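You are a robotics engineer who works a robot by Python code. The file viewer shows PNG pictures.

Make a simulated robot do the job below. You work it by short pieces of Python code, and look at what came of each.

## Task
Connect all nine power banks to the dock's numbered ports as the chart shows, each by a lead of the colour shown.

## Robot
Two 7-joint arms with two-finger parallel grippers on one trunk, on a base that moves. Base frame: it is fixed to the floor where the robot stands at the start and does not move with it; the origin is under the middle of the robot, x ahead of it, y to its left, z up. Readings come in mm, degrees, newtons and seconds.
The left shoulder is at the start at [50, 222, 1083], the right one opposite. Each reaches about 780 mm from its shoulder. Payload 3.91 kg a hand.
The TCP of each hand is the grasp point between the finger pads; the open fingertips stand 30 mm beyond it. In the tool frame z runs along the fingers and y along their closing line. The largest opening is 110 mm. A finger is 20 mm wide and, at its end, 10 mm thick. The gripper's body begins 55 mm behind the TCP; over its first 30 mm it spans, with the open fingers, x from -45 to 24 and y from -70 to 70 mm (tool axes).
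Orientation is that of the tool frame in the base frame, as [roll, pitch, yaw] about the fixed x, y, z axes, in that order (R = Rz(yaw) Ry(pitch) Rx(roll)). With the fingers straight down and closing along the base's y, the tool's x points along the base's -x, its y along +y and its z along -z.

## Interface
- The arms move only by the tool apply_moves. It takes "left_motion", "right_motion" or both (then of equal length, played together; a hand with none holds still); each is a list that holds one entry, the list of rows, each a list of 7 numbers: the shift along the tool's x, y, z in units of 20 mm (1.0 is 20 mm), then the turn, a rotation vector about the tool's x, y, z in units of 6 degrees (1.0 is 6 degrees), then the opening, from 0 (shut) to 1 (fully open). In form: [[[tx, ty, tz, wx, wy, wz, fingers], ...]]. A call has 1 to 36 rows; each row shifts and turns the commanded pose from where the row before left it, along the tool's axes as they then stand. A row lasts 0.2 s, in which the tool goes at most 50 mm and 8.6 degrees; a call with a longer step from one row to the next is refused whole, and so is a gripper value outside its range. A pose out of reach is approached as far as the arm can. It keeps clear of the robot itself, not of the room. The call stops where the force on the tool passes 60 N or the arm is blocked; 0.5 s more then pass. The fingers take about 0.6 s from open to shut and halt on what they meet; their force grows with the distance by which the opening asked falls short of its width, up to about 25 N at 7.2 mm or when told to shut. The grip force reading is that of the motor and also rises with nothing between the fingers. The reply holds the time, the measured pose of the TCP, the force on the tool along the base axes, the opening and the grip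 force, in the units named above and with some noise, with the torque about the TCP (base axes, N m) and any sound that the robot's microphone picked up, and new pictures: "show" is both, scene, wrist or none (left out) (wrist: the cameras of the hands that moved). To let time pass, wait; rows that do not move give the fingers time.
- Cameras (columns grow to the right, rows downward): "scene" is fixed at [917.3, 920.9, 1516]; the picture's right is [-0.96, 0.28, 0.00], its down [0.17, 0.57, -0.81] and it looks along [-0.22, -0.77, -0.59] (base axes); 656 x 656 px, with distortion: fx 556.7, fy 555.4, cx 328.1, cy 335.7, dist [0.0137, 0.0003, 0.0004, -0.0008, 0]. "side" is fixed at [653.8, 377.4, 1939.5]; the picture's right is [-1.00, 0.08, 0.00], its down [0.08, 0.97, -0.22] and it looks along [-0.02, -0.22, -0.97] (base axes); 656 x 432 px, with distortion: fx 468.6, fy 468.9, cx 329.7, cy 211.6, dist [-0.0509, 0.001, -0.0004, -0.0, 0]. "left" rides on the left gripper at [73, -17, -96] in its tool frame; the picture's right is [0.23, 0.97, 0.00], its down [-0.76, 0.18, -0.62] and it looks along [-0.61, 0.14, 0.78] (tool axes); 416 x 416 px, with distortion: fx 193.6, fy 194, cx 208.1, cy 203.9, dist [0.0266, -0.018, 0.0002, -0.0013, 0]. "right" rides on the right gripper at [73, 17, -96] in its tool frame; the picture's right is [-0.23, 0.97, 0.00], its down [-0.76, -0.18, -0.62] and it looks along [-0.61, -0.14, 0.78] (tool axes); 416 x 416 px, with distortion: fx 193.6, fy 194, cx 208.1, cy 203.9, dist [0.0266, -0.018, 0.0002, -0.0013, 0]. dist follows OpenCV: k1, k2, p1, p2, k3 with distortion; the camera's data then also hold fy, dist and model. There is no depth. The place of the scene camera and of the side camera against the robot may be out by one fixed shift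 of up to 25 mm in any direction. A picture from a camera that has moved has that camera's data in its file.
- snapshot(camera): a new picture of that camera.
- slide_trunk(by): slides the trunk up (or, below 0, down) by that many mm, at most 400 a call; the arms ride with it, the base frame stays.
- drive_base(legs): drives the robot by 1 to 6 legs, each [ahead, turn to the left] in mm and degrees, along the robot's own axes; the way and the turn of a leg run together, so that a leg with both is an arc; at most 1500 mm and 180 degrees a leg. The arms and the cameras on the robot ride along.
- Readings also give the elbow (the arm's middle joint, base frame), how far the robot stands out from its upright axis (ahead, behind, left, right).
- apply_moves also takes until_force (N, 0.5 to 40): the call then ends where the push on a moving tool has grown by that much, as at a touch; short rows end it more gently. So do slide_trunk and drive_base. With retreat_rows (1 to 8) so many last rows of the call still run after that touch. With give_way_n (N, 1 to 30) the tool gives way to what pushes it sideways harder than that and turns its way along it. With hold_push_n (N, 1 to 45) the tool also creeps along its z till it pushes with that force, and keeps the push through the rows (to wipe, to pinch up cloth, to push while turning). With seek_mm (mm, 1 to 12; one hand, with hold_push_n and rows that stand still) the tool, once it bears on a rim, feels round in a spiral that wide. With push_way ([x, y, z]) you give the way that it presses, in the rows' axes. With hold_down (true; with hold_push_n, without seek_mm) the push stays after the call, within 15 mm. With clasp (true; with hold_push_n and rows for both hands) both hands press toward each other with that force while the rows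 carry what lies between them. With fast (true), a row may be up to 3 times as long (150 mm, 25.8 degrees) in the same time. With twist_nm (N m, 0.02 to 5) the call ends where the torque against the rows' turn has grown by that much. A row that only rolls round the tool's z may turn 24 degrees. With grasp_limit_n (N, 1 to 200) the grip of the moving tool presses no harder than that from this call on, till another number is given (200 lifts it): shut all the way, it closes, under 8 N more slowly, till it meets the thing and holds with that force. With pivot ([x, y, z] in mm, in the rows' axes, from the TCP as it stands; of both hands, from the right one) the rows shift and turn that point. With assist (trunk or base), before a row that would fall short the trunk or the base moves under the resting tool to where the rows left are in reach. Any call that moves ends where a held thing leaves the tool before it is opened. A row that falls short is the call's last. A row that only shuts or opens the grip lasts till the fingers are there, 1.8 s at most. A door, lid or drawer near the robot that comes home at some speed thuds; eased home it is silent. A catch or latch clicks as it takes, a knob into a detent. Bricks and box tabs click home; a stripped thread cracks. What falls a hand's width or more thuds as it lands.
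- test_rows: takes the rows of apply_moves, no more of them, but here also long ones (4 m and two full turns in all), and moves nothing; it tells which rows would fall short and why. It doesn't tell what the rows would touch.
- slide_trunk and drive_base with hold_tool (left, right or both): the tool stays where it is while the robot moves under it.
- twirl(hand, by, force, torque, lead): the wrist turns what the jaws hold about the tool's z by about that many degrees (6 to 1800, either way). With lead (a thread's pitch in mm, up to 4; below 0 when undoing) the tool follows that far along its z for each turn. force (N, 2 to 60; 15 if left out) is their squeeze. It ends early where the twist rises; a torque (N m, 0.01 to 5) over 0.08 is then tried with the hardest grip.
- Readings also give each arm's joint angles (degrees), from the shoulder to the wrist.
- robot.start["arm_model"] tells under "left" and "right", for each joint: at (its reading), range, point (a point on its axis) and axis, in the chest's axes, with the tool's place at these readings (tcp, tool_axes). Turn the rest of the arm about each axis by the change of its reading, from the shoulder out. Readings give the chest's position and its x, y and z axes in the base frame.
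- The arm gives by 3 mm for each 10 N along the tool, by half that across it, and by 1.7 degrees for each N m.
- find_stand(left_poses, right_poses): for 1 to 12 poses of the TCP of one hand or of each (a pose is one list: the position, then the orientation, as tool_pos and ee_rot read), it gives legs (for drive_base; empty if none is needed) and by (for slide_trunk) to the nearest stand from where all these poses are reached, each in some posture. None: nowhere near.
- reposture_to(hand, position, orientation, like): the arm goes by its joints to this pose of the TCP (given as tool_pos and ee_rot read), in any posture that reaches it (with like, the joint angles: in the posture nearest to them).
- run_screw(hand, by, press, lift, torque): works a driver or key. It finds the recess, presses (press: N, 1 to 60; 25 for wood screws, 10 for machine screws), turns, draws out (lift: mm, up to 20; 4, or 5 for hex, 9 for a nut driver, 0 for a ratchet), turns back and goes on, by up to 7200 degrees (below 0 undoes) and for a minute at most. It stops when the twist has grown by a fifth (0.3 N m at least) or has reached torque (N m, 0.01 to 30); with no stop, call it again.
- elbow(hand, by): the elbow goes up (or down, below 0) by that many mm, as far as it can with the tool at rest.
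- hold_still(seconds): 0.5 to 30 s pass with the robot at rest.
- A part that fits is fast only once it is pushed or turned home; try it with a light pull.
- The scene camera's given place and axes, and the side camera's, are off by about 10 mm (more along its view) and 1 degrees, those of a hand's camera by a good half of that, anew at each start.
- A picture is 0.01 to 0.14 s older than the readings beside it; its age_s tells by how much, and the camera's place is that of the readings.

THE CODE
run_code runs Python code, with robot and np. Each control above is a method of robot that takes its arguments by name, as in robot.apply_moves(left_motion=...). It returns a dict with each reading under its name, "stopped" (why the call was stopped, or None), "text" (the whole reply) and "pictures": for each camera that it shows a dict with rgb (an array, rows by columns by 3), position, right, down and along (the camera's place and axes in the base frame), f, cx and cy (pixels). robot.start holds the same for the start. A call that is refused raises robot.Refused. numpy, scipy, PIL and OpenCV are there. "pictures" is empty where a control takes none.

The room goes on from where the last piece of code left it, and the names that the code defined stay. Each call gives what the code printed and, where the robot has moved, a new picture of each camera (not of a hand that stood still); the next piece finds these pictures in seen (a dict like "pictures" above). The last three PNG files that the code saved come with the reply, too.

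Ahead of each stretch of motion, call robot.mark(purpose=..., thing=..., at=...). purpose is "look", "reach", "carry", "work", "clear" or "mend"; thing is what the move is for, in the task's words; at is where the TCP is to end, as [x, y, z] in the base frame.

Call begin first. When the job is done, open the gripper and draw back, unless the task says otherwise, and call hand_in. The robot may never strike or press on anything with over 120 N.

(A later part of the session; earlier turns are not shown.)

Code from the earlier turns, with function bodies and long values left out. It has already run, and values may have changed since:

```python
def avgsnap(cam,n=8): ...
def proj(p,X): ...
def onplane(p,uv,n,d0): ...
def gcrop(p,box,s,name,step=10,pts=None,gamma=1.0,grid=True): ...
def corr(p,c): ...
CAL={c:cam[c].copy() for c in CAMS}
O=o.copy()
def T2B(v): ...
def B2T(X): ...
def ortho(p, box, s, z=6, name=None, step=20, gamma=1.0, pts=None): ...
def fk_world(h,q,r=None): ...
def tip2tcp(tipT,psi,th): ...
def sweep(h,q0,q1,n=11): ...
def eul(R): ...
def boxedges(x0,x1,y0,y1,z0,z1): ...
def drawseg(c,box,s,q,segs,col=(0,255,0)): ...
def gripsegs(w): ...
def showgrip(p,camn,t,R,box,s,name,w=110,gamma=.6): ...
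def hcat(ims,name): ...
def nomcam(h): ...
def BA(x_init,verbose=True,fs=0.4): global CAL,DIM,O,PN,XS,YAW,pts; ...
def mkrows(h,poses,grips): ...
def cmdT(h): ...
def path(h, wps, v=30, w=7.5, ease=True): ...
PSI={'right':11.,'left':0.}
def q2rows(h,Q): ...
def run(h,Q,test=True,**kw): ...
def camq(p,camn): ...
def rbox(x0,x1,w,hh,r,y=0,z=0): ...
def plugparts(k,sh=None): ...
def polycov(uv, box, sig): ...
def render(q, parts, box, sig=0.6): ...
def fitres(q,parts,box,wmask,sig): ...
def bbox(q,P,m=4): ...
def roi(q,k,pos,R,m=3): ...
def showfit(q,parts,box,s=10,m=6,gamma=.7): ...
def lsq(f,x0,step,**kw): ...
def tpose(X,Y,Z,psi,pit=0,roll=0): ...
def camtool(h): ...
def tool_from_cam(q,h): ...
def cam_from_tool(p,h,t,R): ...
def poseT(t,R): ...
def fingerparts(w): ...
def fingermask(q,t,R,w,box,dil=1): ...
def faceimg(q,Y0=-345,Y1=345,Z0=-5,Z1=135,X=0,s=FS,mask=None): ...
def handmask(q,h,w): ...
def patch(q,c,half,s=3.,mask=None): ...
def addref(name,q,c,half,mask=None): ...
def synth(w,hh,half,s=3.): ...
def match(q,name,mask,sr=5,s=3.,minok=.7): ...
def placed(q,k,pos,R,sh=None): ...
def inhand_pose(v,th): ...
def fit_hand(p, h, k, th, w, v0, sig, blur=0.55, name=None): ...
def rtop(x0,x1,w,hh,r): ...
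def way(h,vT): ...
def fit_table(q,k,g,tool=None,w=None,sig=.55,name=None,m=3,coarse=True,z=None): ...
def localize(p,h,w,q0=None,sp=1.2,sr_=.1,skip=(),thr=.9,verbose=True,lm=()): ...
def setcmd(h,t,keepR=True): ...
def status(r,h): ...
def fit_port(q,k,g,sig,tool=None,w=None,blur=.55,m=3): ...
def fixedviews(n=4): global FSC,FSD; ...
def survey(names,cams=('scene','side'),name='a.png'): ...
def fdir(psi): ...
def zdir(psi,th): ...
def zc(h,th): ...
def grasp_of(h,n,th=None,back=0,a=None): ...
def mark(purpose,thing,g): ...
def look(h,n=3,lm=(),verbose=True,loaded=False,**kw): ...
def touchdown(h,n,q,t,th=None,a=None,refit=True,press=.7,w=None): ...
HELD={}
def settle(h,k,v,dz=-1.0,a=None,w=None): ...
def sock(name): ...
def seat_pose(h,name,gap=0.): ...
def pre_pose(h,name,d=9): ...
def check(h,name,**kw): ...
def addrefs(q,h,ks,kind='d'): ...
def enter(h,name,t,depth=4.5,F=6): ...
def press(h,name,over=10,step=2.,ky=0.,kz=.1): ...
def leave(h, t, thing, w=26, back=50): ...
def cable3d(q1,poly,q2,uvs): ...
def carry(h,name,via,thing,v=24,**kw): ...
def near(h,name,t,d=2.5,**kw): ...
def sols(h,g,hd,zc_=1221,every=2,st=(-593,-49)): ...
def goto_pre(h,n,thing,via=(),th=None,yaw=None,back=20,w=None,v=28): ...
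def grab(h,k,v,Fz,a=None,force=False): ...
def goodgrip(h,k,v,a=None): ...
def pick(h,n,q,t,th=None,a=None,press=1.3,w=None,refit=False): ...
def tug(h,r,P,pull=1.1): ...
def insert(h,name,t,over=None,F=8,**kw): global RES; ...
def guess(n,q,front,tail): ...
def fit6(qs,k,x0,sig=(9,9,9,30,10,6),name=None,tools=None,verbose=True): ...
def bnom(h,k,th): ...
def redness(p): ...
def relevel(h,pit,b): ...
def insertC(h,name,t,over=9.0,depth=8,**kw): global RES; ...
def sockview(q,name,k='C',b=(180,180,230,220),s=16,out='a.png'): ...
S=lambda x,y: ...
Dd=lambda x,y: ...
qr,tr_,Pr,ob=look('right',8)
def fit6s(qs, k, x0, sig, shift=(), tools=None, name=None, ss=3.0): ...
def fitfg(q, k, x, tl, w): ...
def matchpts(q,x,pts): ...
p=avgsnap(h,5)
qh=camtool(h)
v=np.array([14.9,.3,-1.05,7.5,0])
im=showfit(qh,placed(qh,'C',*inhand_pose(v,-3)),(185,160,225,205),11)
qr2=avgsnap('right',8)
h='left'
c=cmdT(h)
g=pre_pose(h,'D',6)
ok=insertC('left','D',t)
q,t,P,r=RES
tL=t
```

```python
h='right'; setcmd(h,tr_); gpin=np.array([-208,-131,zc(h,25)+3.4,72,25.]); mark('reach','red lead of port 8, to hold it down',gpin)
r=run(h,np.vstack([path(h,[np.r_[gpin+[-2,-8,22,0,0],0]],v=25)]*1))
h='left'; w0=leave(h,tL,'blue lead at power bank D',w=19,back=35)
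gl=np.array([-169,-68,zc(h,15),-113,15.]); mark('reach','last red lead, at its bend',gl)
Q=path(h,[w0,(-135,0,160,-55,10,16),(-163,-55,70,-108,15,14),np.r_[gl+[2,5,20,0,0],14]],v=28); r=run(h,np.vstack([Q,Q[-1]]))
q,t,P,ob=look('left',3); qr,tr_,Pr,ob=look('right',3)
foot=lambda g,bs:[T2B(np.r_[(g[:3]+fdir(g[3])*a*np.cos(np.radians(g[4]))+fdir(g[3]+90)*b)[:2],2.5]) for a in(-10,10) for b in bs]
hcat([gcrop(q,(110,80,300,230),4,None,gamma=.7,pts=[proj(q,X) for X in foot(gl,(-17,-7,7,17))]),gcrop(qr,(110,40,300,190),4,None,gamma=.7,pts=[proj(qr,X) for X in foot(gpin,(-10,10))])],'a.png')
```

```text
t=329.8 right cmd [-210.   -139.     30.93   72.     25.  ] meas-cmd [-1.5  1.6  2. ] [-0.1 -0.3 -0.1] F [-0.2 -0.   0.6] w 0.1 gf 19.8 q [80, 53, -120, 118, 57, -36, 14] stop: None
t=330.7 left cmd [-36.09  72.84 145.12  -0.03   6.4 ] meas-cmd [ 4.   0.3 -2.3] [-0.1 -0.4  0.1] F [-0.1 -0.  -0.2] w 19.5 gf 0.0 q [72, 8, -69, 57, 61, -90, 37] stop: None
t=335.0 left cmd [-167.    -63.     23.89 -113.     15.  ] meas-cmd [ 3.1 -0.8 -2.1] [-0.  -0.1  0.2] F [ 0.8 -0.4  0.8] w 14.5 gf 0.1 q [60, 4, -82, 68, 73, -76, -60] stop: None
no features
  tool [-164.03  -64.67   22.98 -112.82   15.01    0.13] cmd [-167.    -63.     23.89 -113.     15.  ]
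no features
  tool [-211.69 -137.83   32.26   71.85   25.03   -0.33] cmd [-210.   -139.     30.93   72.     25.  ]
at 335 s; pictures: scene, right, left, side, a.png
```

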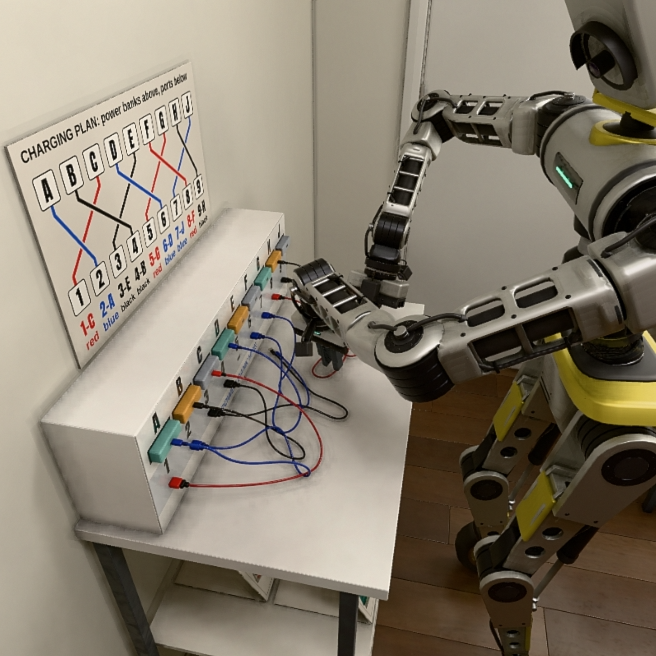

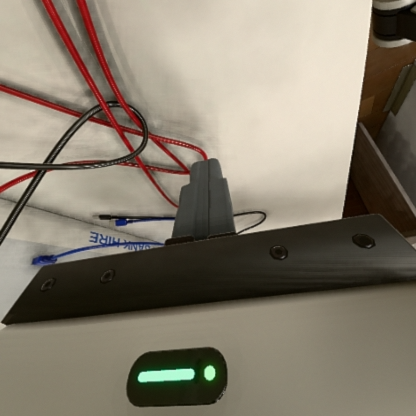

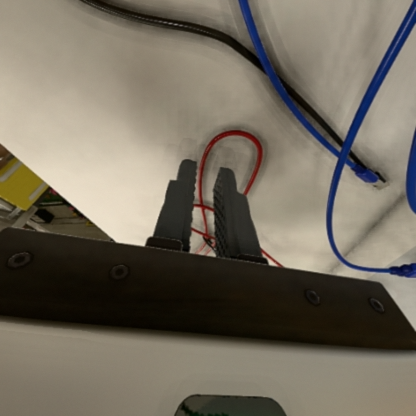

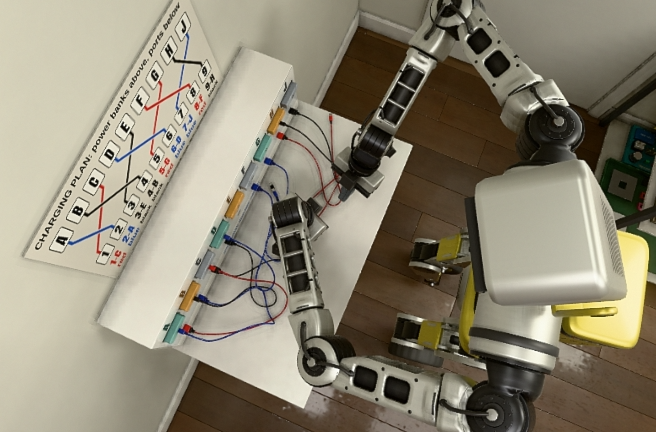

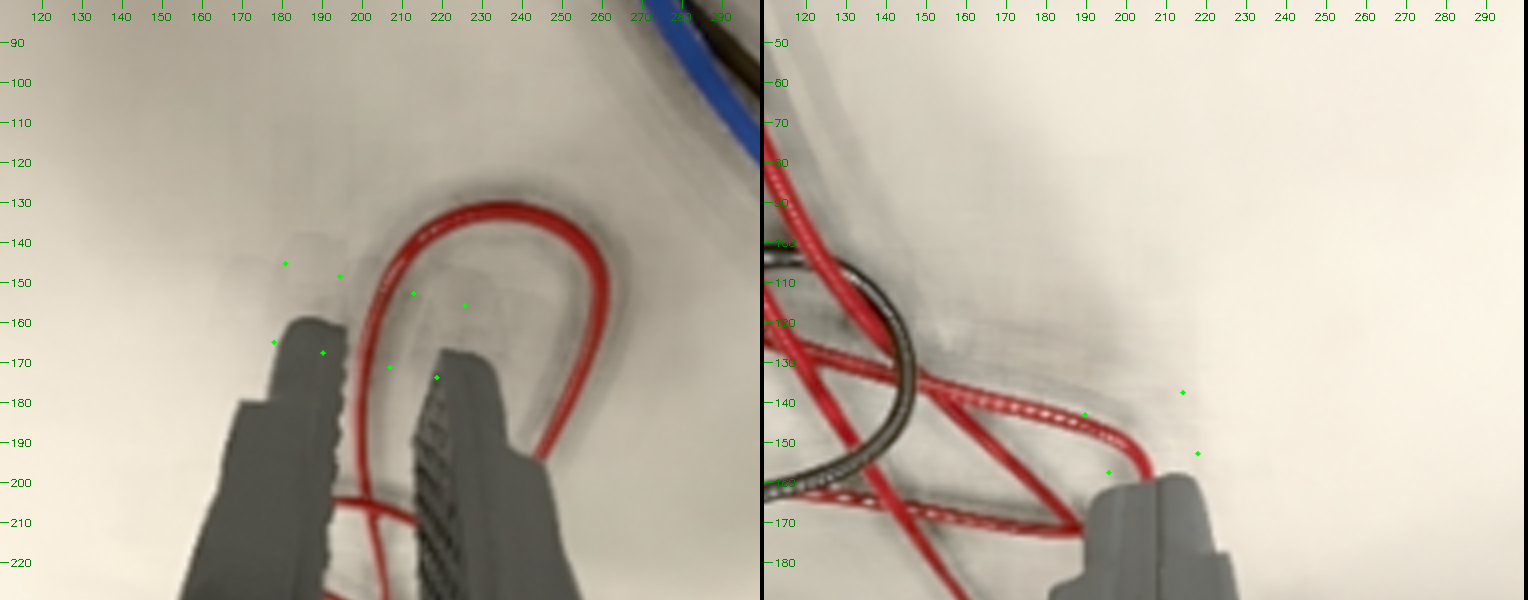

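```python
a=B2T(onplane(qr,(204,153),[0,0,1],O[2]+3)); print(a)
h='right'; setcmd(h,tr_); gpin=np.r_[a[:2]+fdir(72)[:2]*8.5+[-2,0],zc(h,25)+2.4,72,25.]; mark('work','red lead of port 8, held down',gpin)
r=run(h,[np.r_[gpin+[0,0,13,0,0],0],np.r_[gpin+[0,0,5,0,0],0],np.r_[gpin+[0,0,1.5,0,0],0]]+[np.r_[gpin,0]]*3)
FzR=r['right_mean force'][2]
if FzR<.8: gpin[2]-=1.2; r=run(h,[np.r_[gpin,0]]*3)
h='left'; setcmd(h,t); mark('reach','last red lead, at its bend',gl); g=gl-[0,0,.5,0,0]
r=run(h,[np.r_[g+[1,2,10,0,0],14],np.r_[g+[0,0,3.5,0,0],14],np.r_[g+[0,0,.8,0,0],14]]+[np.r_[g,14]]*3)
Fz=r['left_mean force'][2]; g[2]+=np.clip((Fz-1.5)/2.5,-.8,2)
r=run(h,[np.r_[g,8],np.r_[g,0],np.r_[g,0],np.r_[g,0]])
hcat([gcrop(avgsnap('left',2),(130,100,290,230),4,None,gamma=.7),gcrop(avgsnap('right',2),(90,80,250,210),4,None,gamma=.7)],'a.png')
```

```text
[-204.99 -126.84    3.  ]
t=336.3 right cmd [-204.36 -118.76    7.93   72.     25.  ] meas-cmd [0.6 1.1 1.2] [-0.  -0.4 -0.1] F [-1.1 -2.1  7.3] w 0.1 gf 19.6 q [76, 48, -119, 112, 55, -35, 16] stop: None
t=337.6 left cmd [-169.    -68.      3.39 -113.     15.  ] meas-cmd [ 0.4 -1.1  1.5] [ 0.1 -0.1  0.3] F [-0.2  0.9  4. ] w 14.6 gf 0.1 q [58, 3, -83, 66, 72, -74, -61] stop: None
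t=338.5 left cmd [-169.    -68.      4.37 -113.     15.  ] meas-cmd [ 0.1 -1.1  0.5] [ 0.2 -0.3  0.3] F [0.1 0.4 2.2] w 2.5 gf 24.9 q [58, 3, -83, 66, 72, -74, -61] stop: None
at 339 s; pictures: scene, right, left, side, a.png
```

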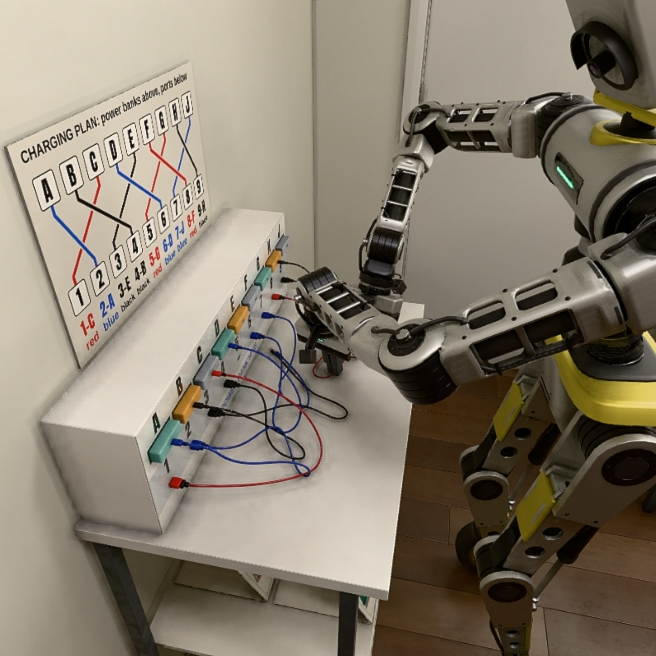

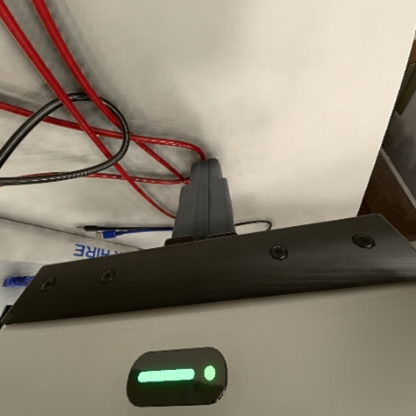

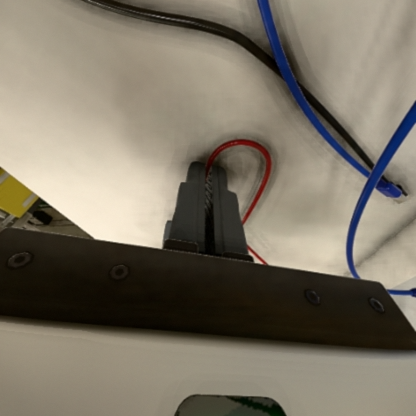

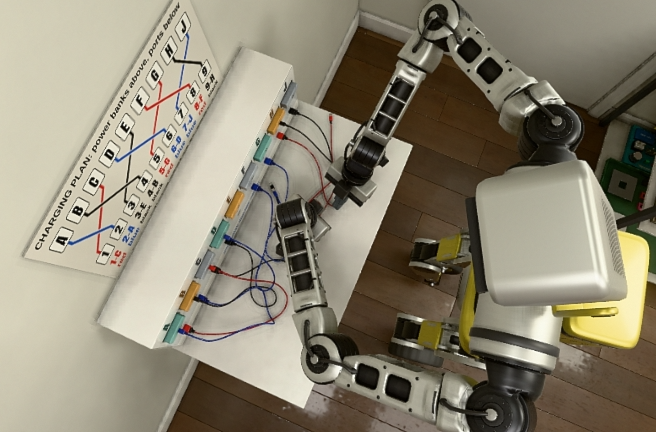

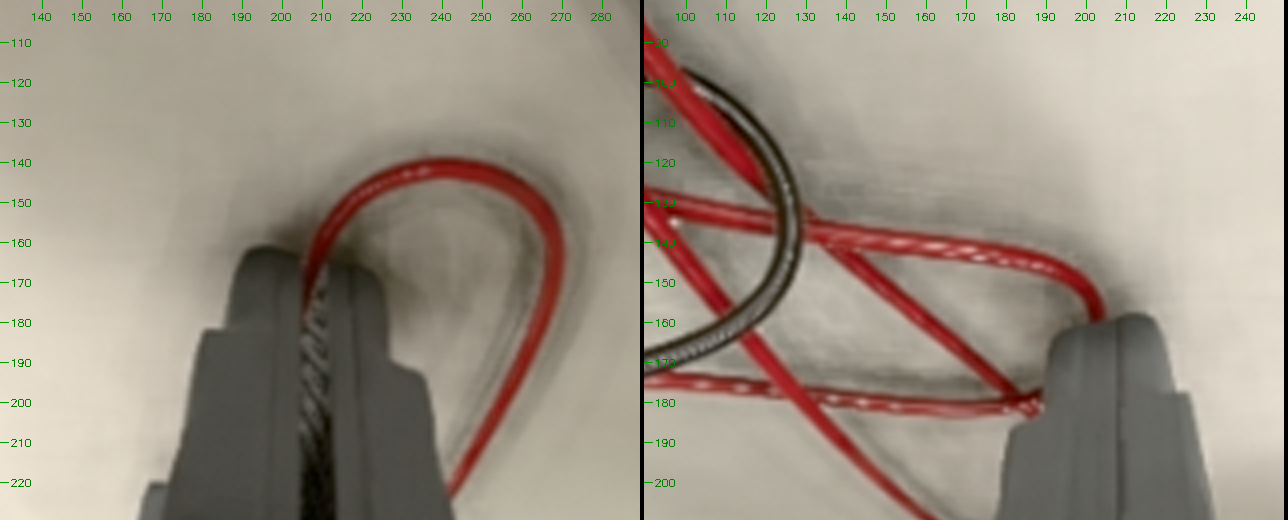

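```python
h='left'; mark('carry','last red lead, drawn out of the tangle',np.array([-278,285,5,-90,15.]))
r=run(h,path(h,[(-168,-55,13,-111,15,0),(-168,-20,22,-104,15,0)],v=16),show='none')
p0=avgsnap('right',2)
r=run(h,path(h,[(-178,40,34,-96,15,0),(-192,92,48,-90,15,0)],v=5,ease=False),until_force=4)
hcat([gcrop(p0,(0,0,260,230),3,None,gamma=.7,step=20),gcrop(avgsnap('right',2),(0,0,260,230),3,None,gamma=.7,step=20)],'a.png')
```

```text
t=339.9 left cmd [-168.  -20.   22. -104.   15.] meas-cmd [-2.  -0.8 -0.5] [-0.2 -0.1 -0. ] F [ 0.  -0.2 -1.1] w 2.5 gf 24.8 q [58, 14, -80, 77, 71, -74, -52] stop: None
t=345.3 left cmd [-188.77   78.36   43.52  -91.26   15.5 ] meas-cmd [0. 0. 0.] [0. 0. 0.] F [ 1.2 -1.9 -1. ] w 2.7 gf 24.8 q [56, 33, -77, 95, 72, -74, -42] stop: stopped in row 23 (left hand): the force on the tool changed by as much as was asked; the commanded pose now lies on the row's line, as far along as the tool got
  > stopped in row 23 (left hand): the force on the tool changed by as much as was asked; the commanded pose now lies on the row's line, as far along as the tool got
at 346 s; pictures: scene, left, side, a.png
```

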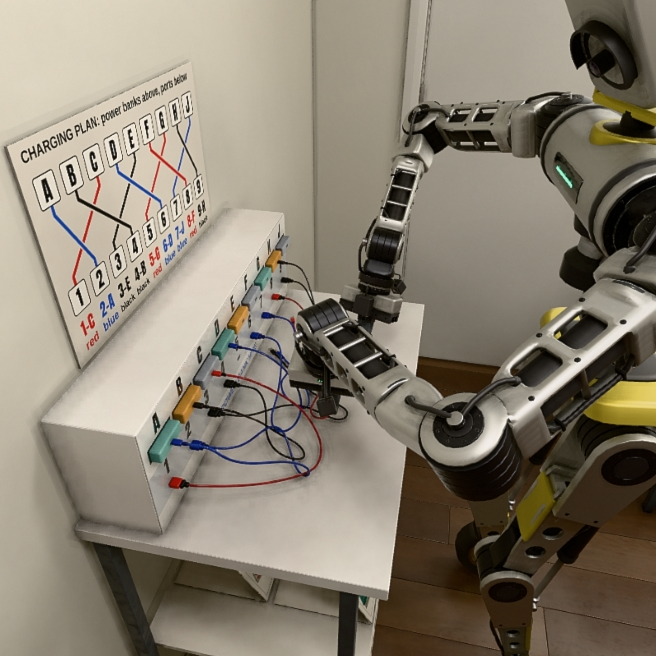

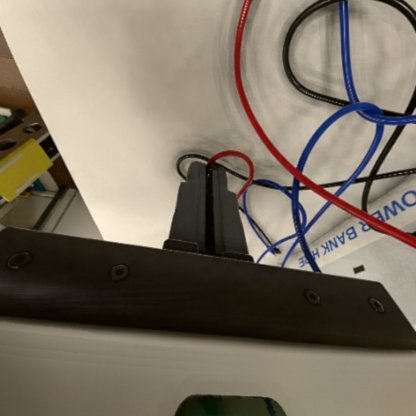

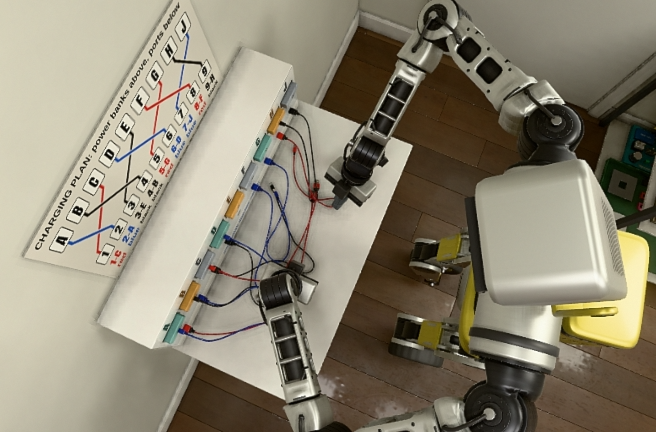

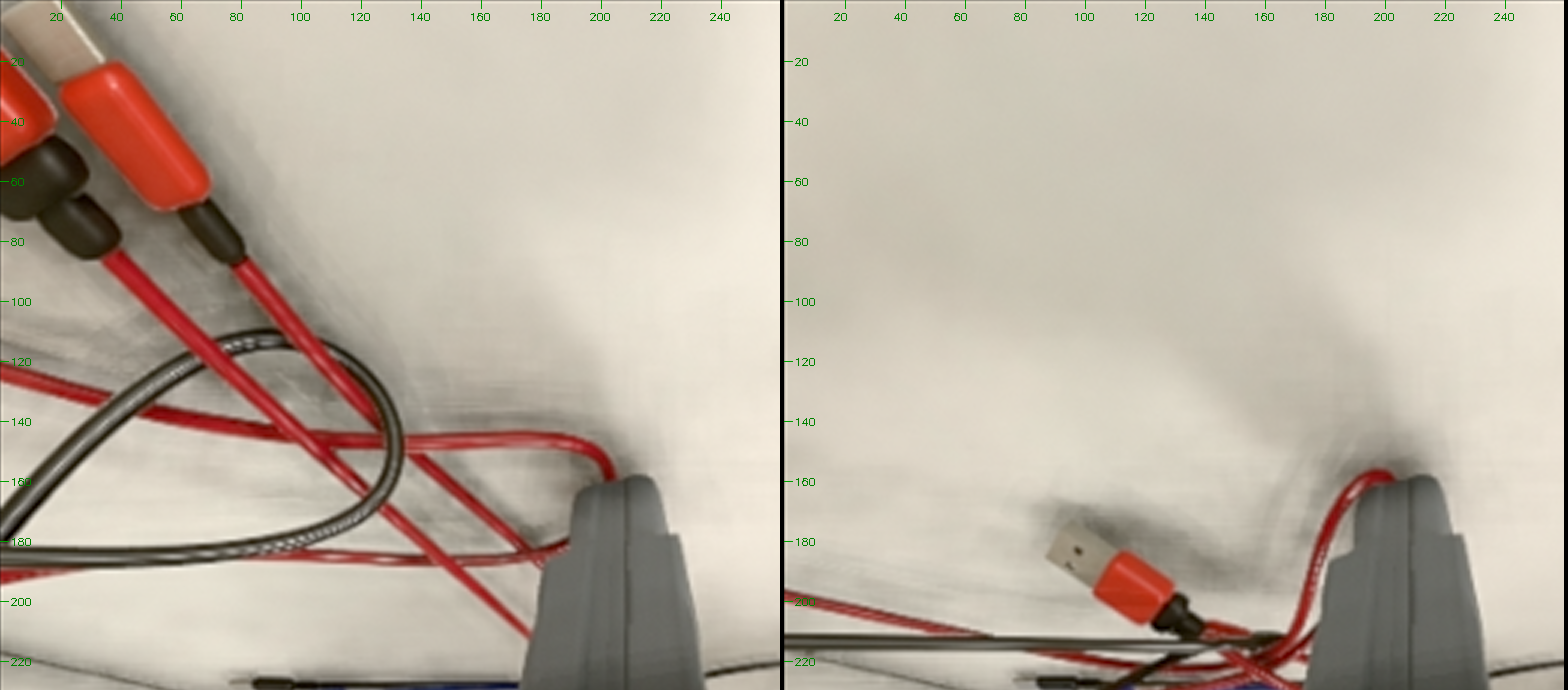

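```python
fixedviews(10)
ortho(FSD,(-240,-40,-300,-20),5,z=4,name='o.png',step=20,gamma=.8)
pr=corr(avgsnap('right',6),CAL['right']); gcrop(pr,(0,140,220,280),6,'h.png',gamma=.7)
```

```text
at 347 s; pictures: o.png, h.png
```

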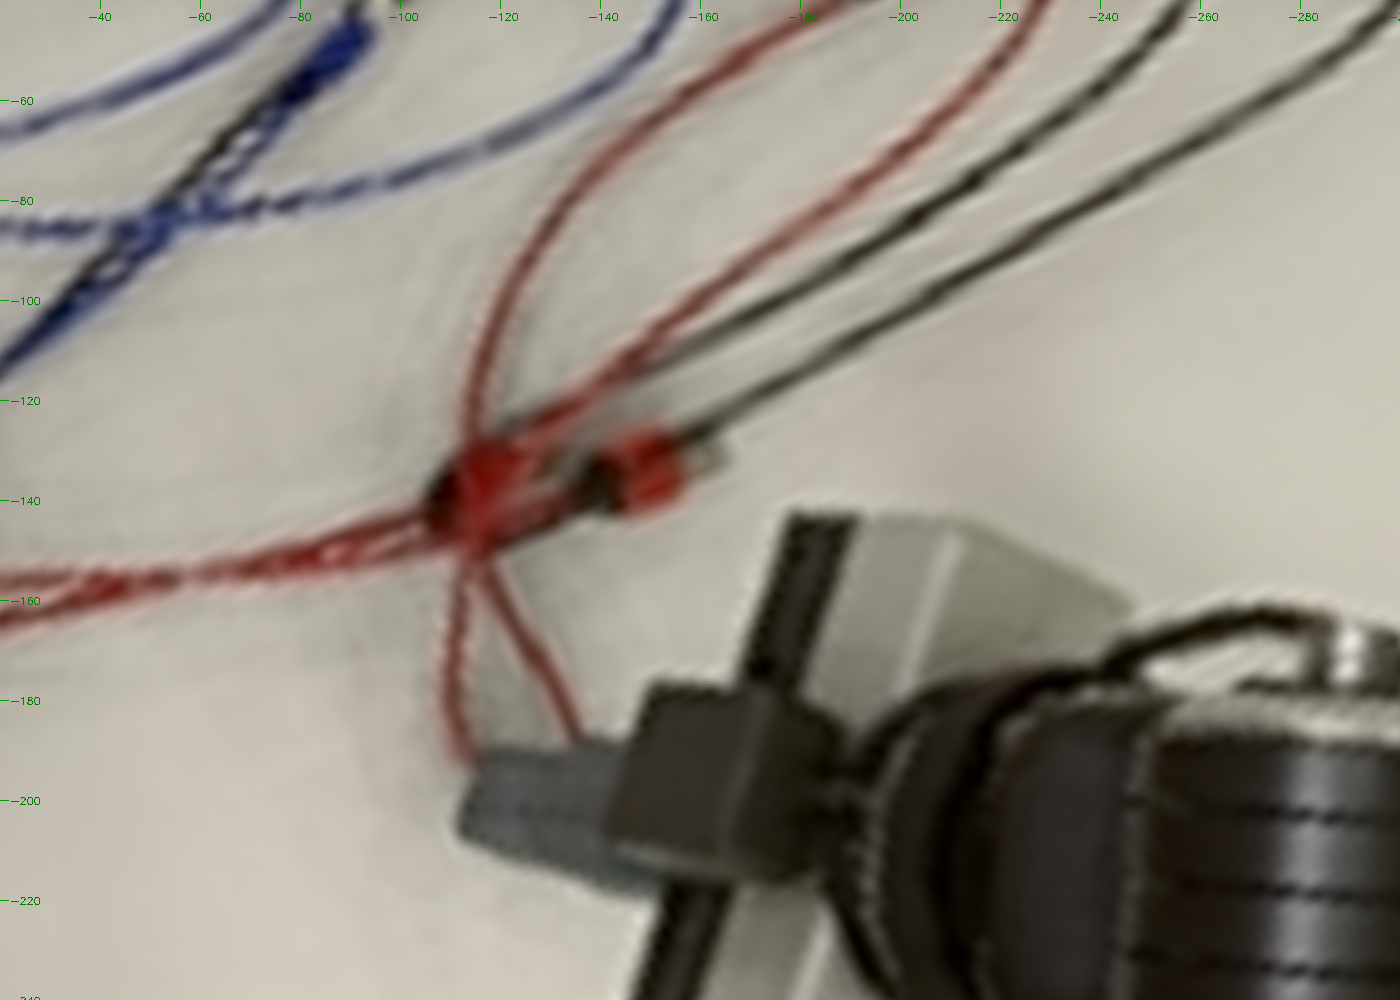

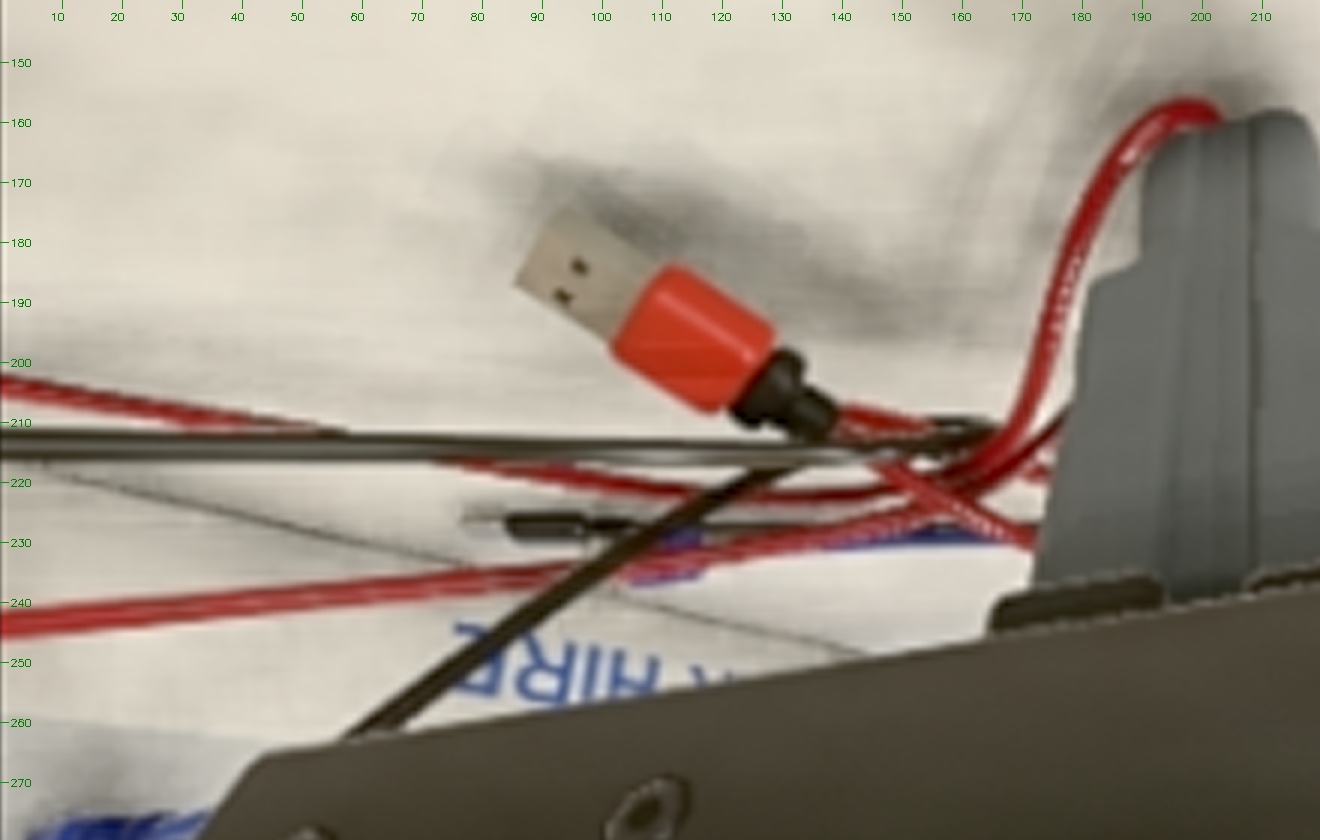

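```python
h='left'; g=np.array([-186,48,36,-93,15.]); mark('mend','last red lead, eased back to relax the snag',g)
r=run(h,np.vstack([path(h,[np.r_[g,0]],v=10),np.r_[g,0],np.r_[g,0]]))
fixedviews(10)
ortho(FSD,(-240,10,-330,0),4.3,z=4,name='o.png',step=20,gamma=.8)
pr=corr(avgsnap('right',6),CAL['right']); gcrop(pr,(0,120,220,280),6,'h.png',gamma=.7)
```

```text
t=348.9 left cmd [-186.   48.   36.  -93.   15.] meas-cmd [-1.2 -1.9  0.1] [0.2 0.3 0.6] F [ 0.5 -0.2 -0.2] w 2.6 gf 24.8 q [56, 28, -78, 91, 70, -75, -40] stop: None
at 349 s; pictures: scene, left, side, o.png, h.png
```

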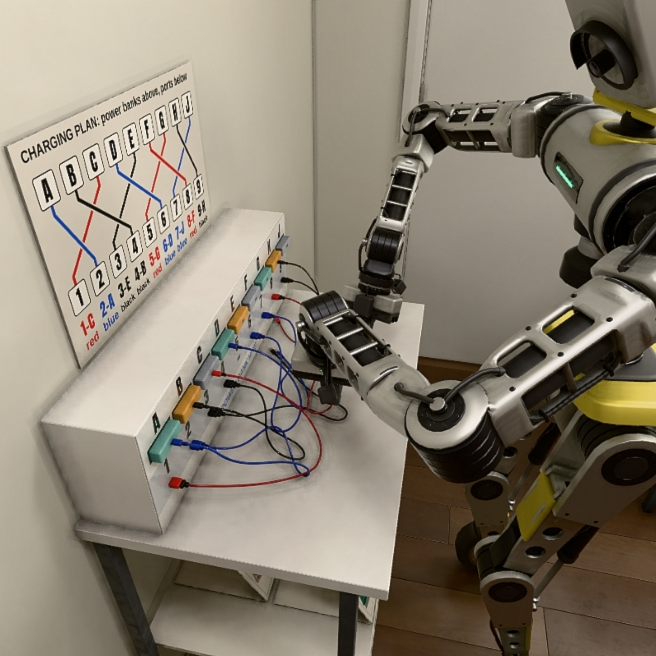

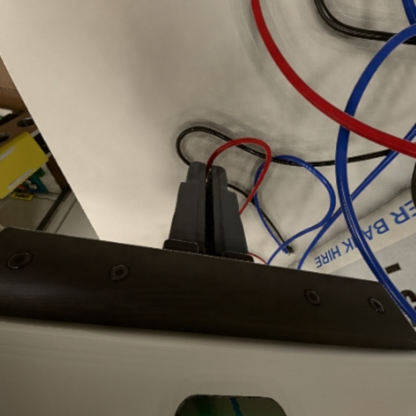

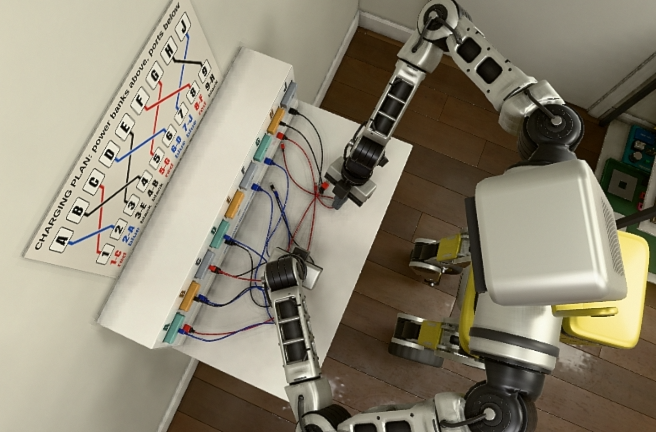

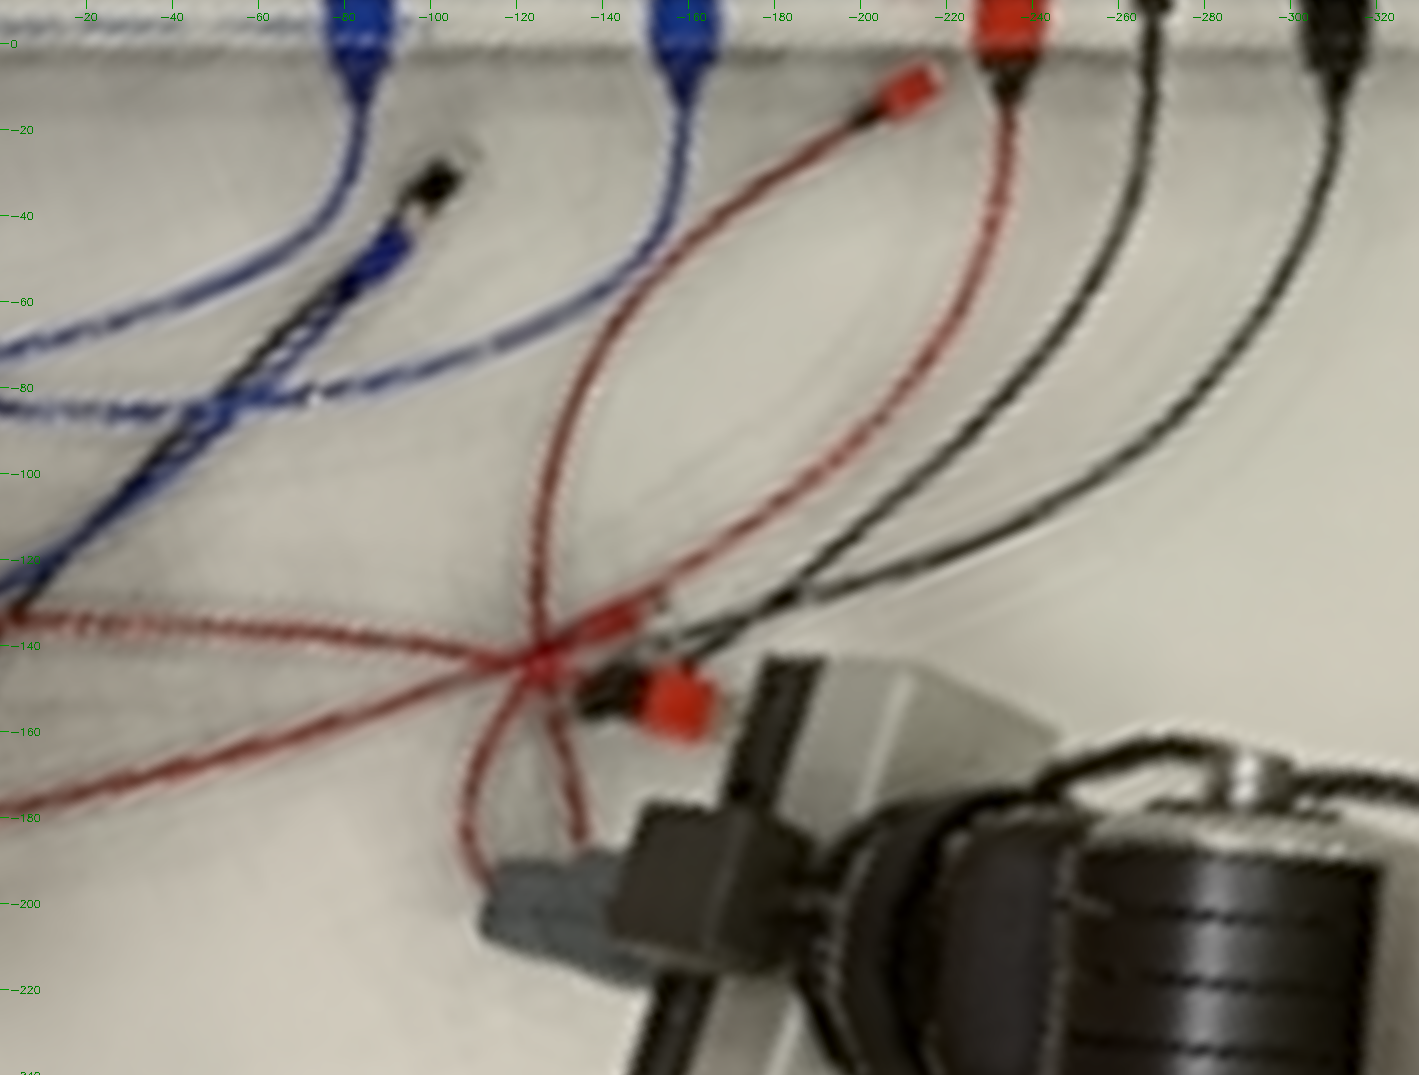

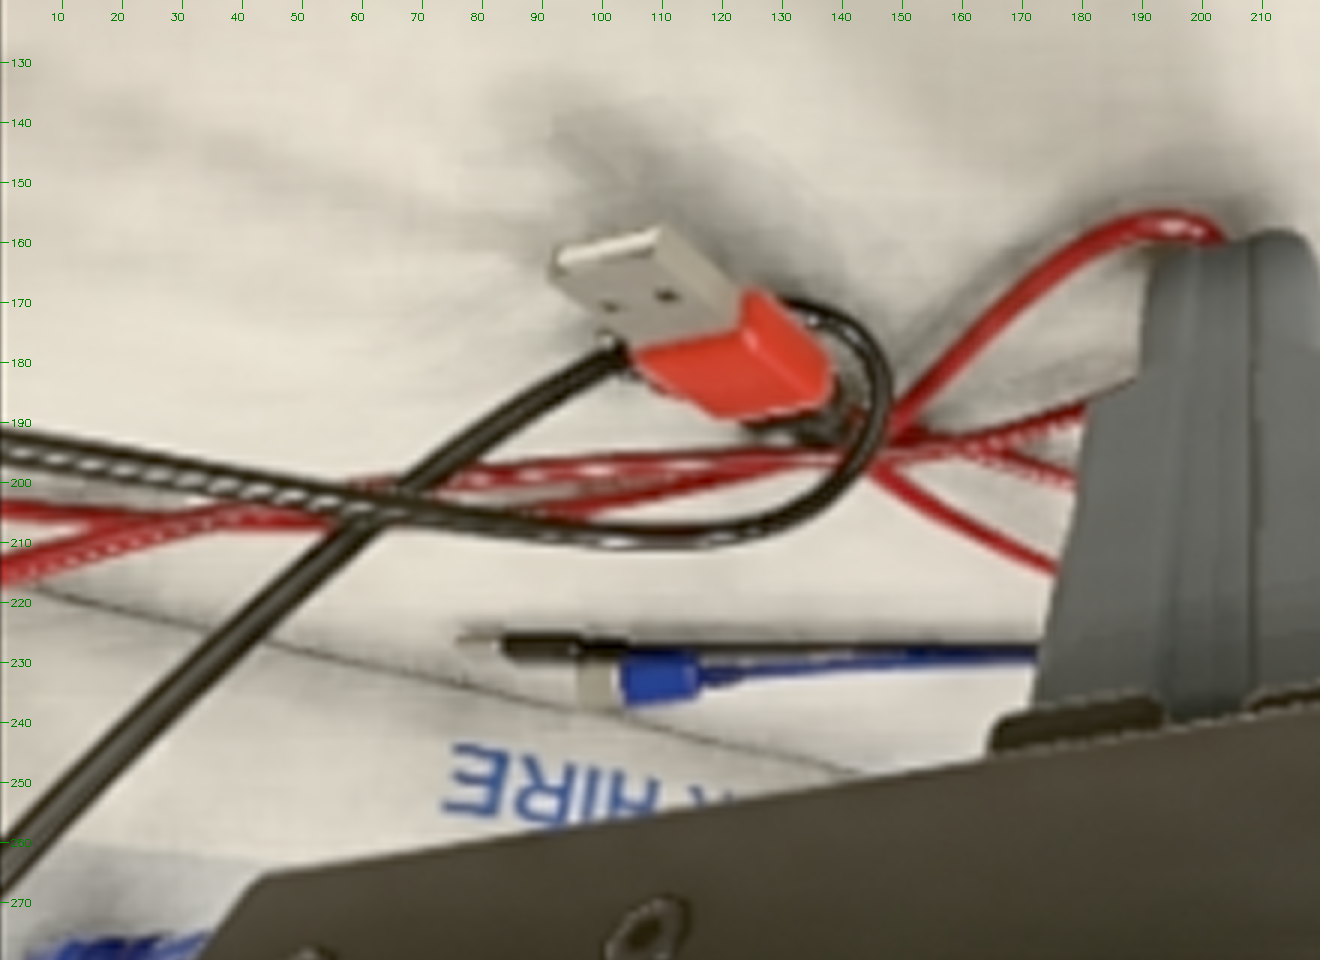

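```python
h='left'; g=np.array([-192,80,32,-92,15.]); mark('carry','last red lead, drawn out of the tangle',g)
r=run(h,path(h,[np.r_[g,0]],v=4,ease=False),until_force=3)
fixedviews(6)
ortho(FSD,(-240,10,-330,0),4.3,z=4,name='o.png',step=20,gamma=.8)
pr=corr(avgsnap('right',4),CAL['right']); gcrop(pr,(0,120,220,280),6,'h.png',gamma=.7)
```

```text
t=351.5 left cmd [-192.   80.   32.  -92.   15.] meas-cmd [-0.7  0.2 -2. ] [0.2 0.3 0.5] F [-0.2  0.1  0.3] w 2.6 gf 24.6 q [55, 33, -77, 94, 71, -74, -42] stop: None
at 352 s; pictures: scene, left, side, o.png, h.png
```

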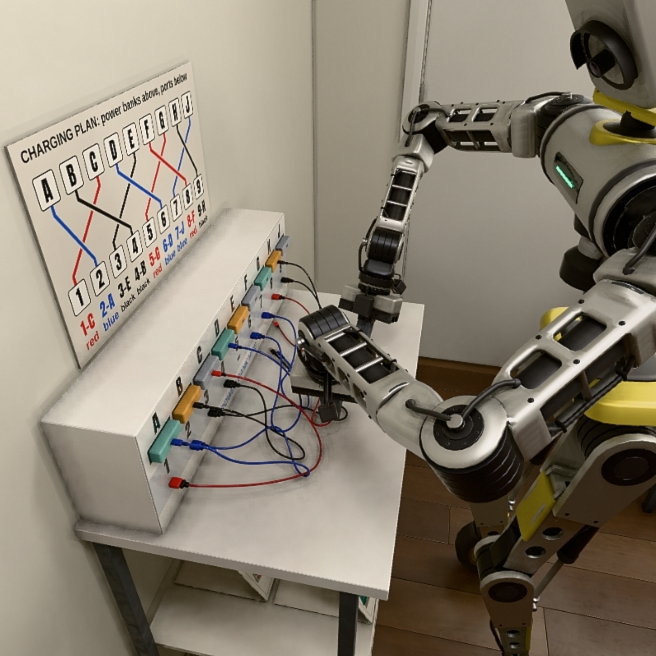

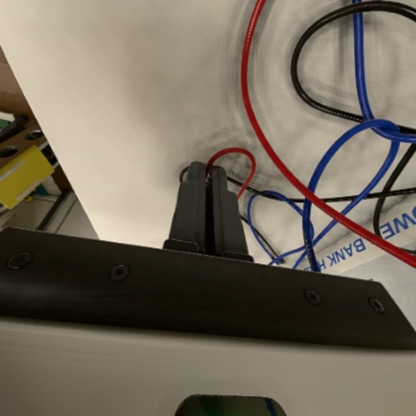

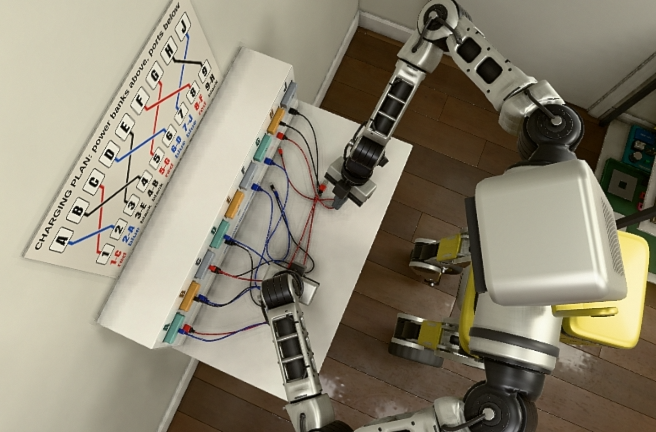

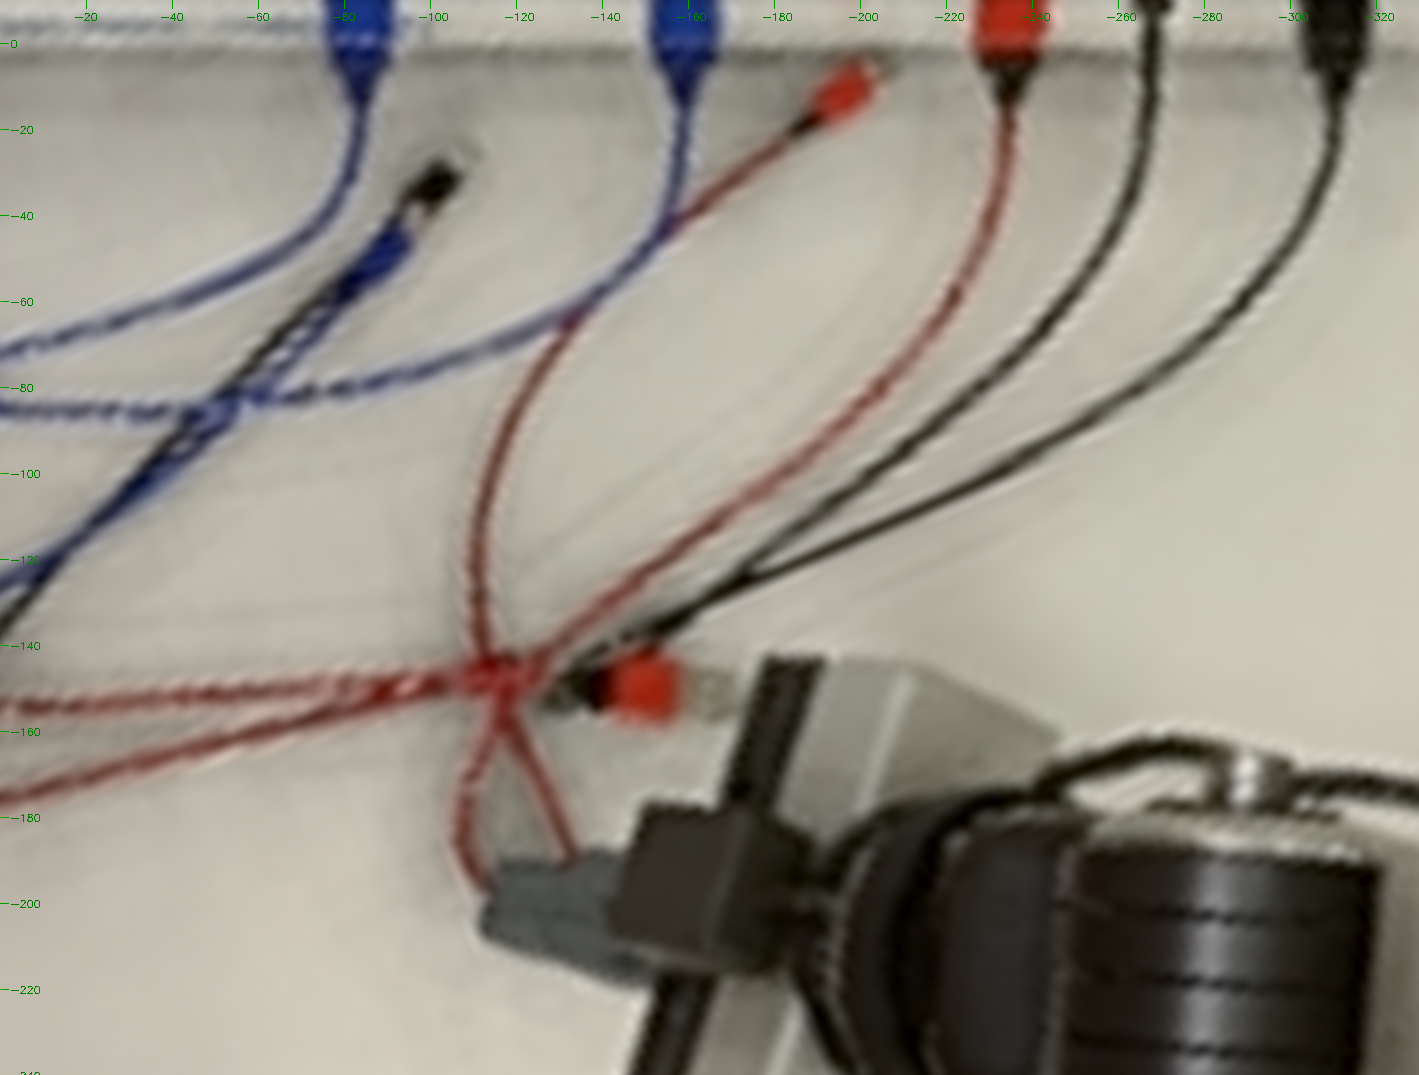

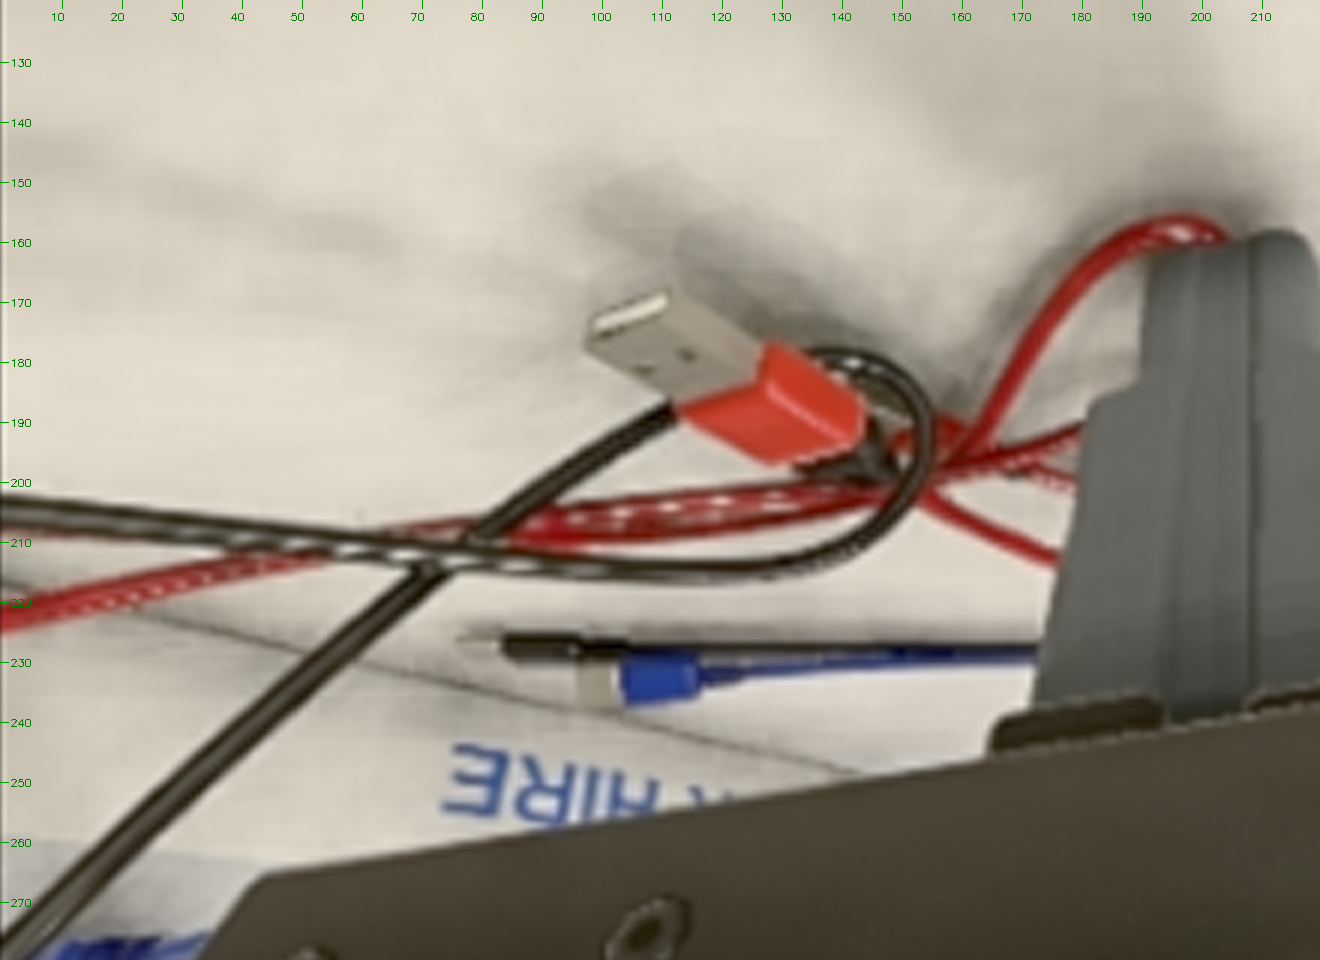

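```python
h='left'; g=np.array([-203,114,38,-88,15.]); mark('carry','last red lead, drawn out of the tangle',g)
r=run(h,path(h,[np.r_[g,0]],v=4,ease=False),until_force=3)
fixedviews(6)
ortho(FSD,(-240,10,-330,0),4.3,z=4,name='o.png',step=20,gamma=.8)
pr=corr(avgsnap('right',4),CAL['right']); gcrop(pr,(60,140,220,260),8,'h.png',gamma=.7)
```

```text
t=353.9 left cmd [-203.  114.   38.  -88.   15.] meas-cmd [-1.3 -0.5 -0.1] [0.2 0.1 0.2] F [-0.1  0.2  0.1] w 2.9 gf 24.8 q [54, 40, -76, 99, 71, -73, -40] stop: None
at 354 s; pictures: scene, left, side, o.png, h.png
```

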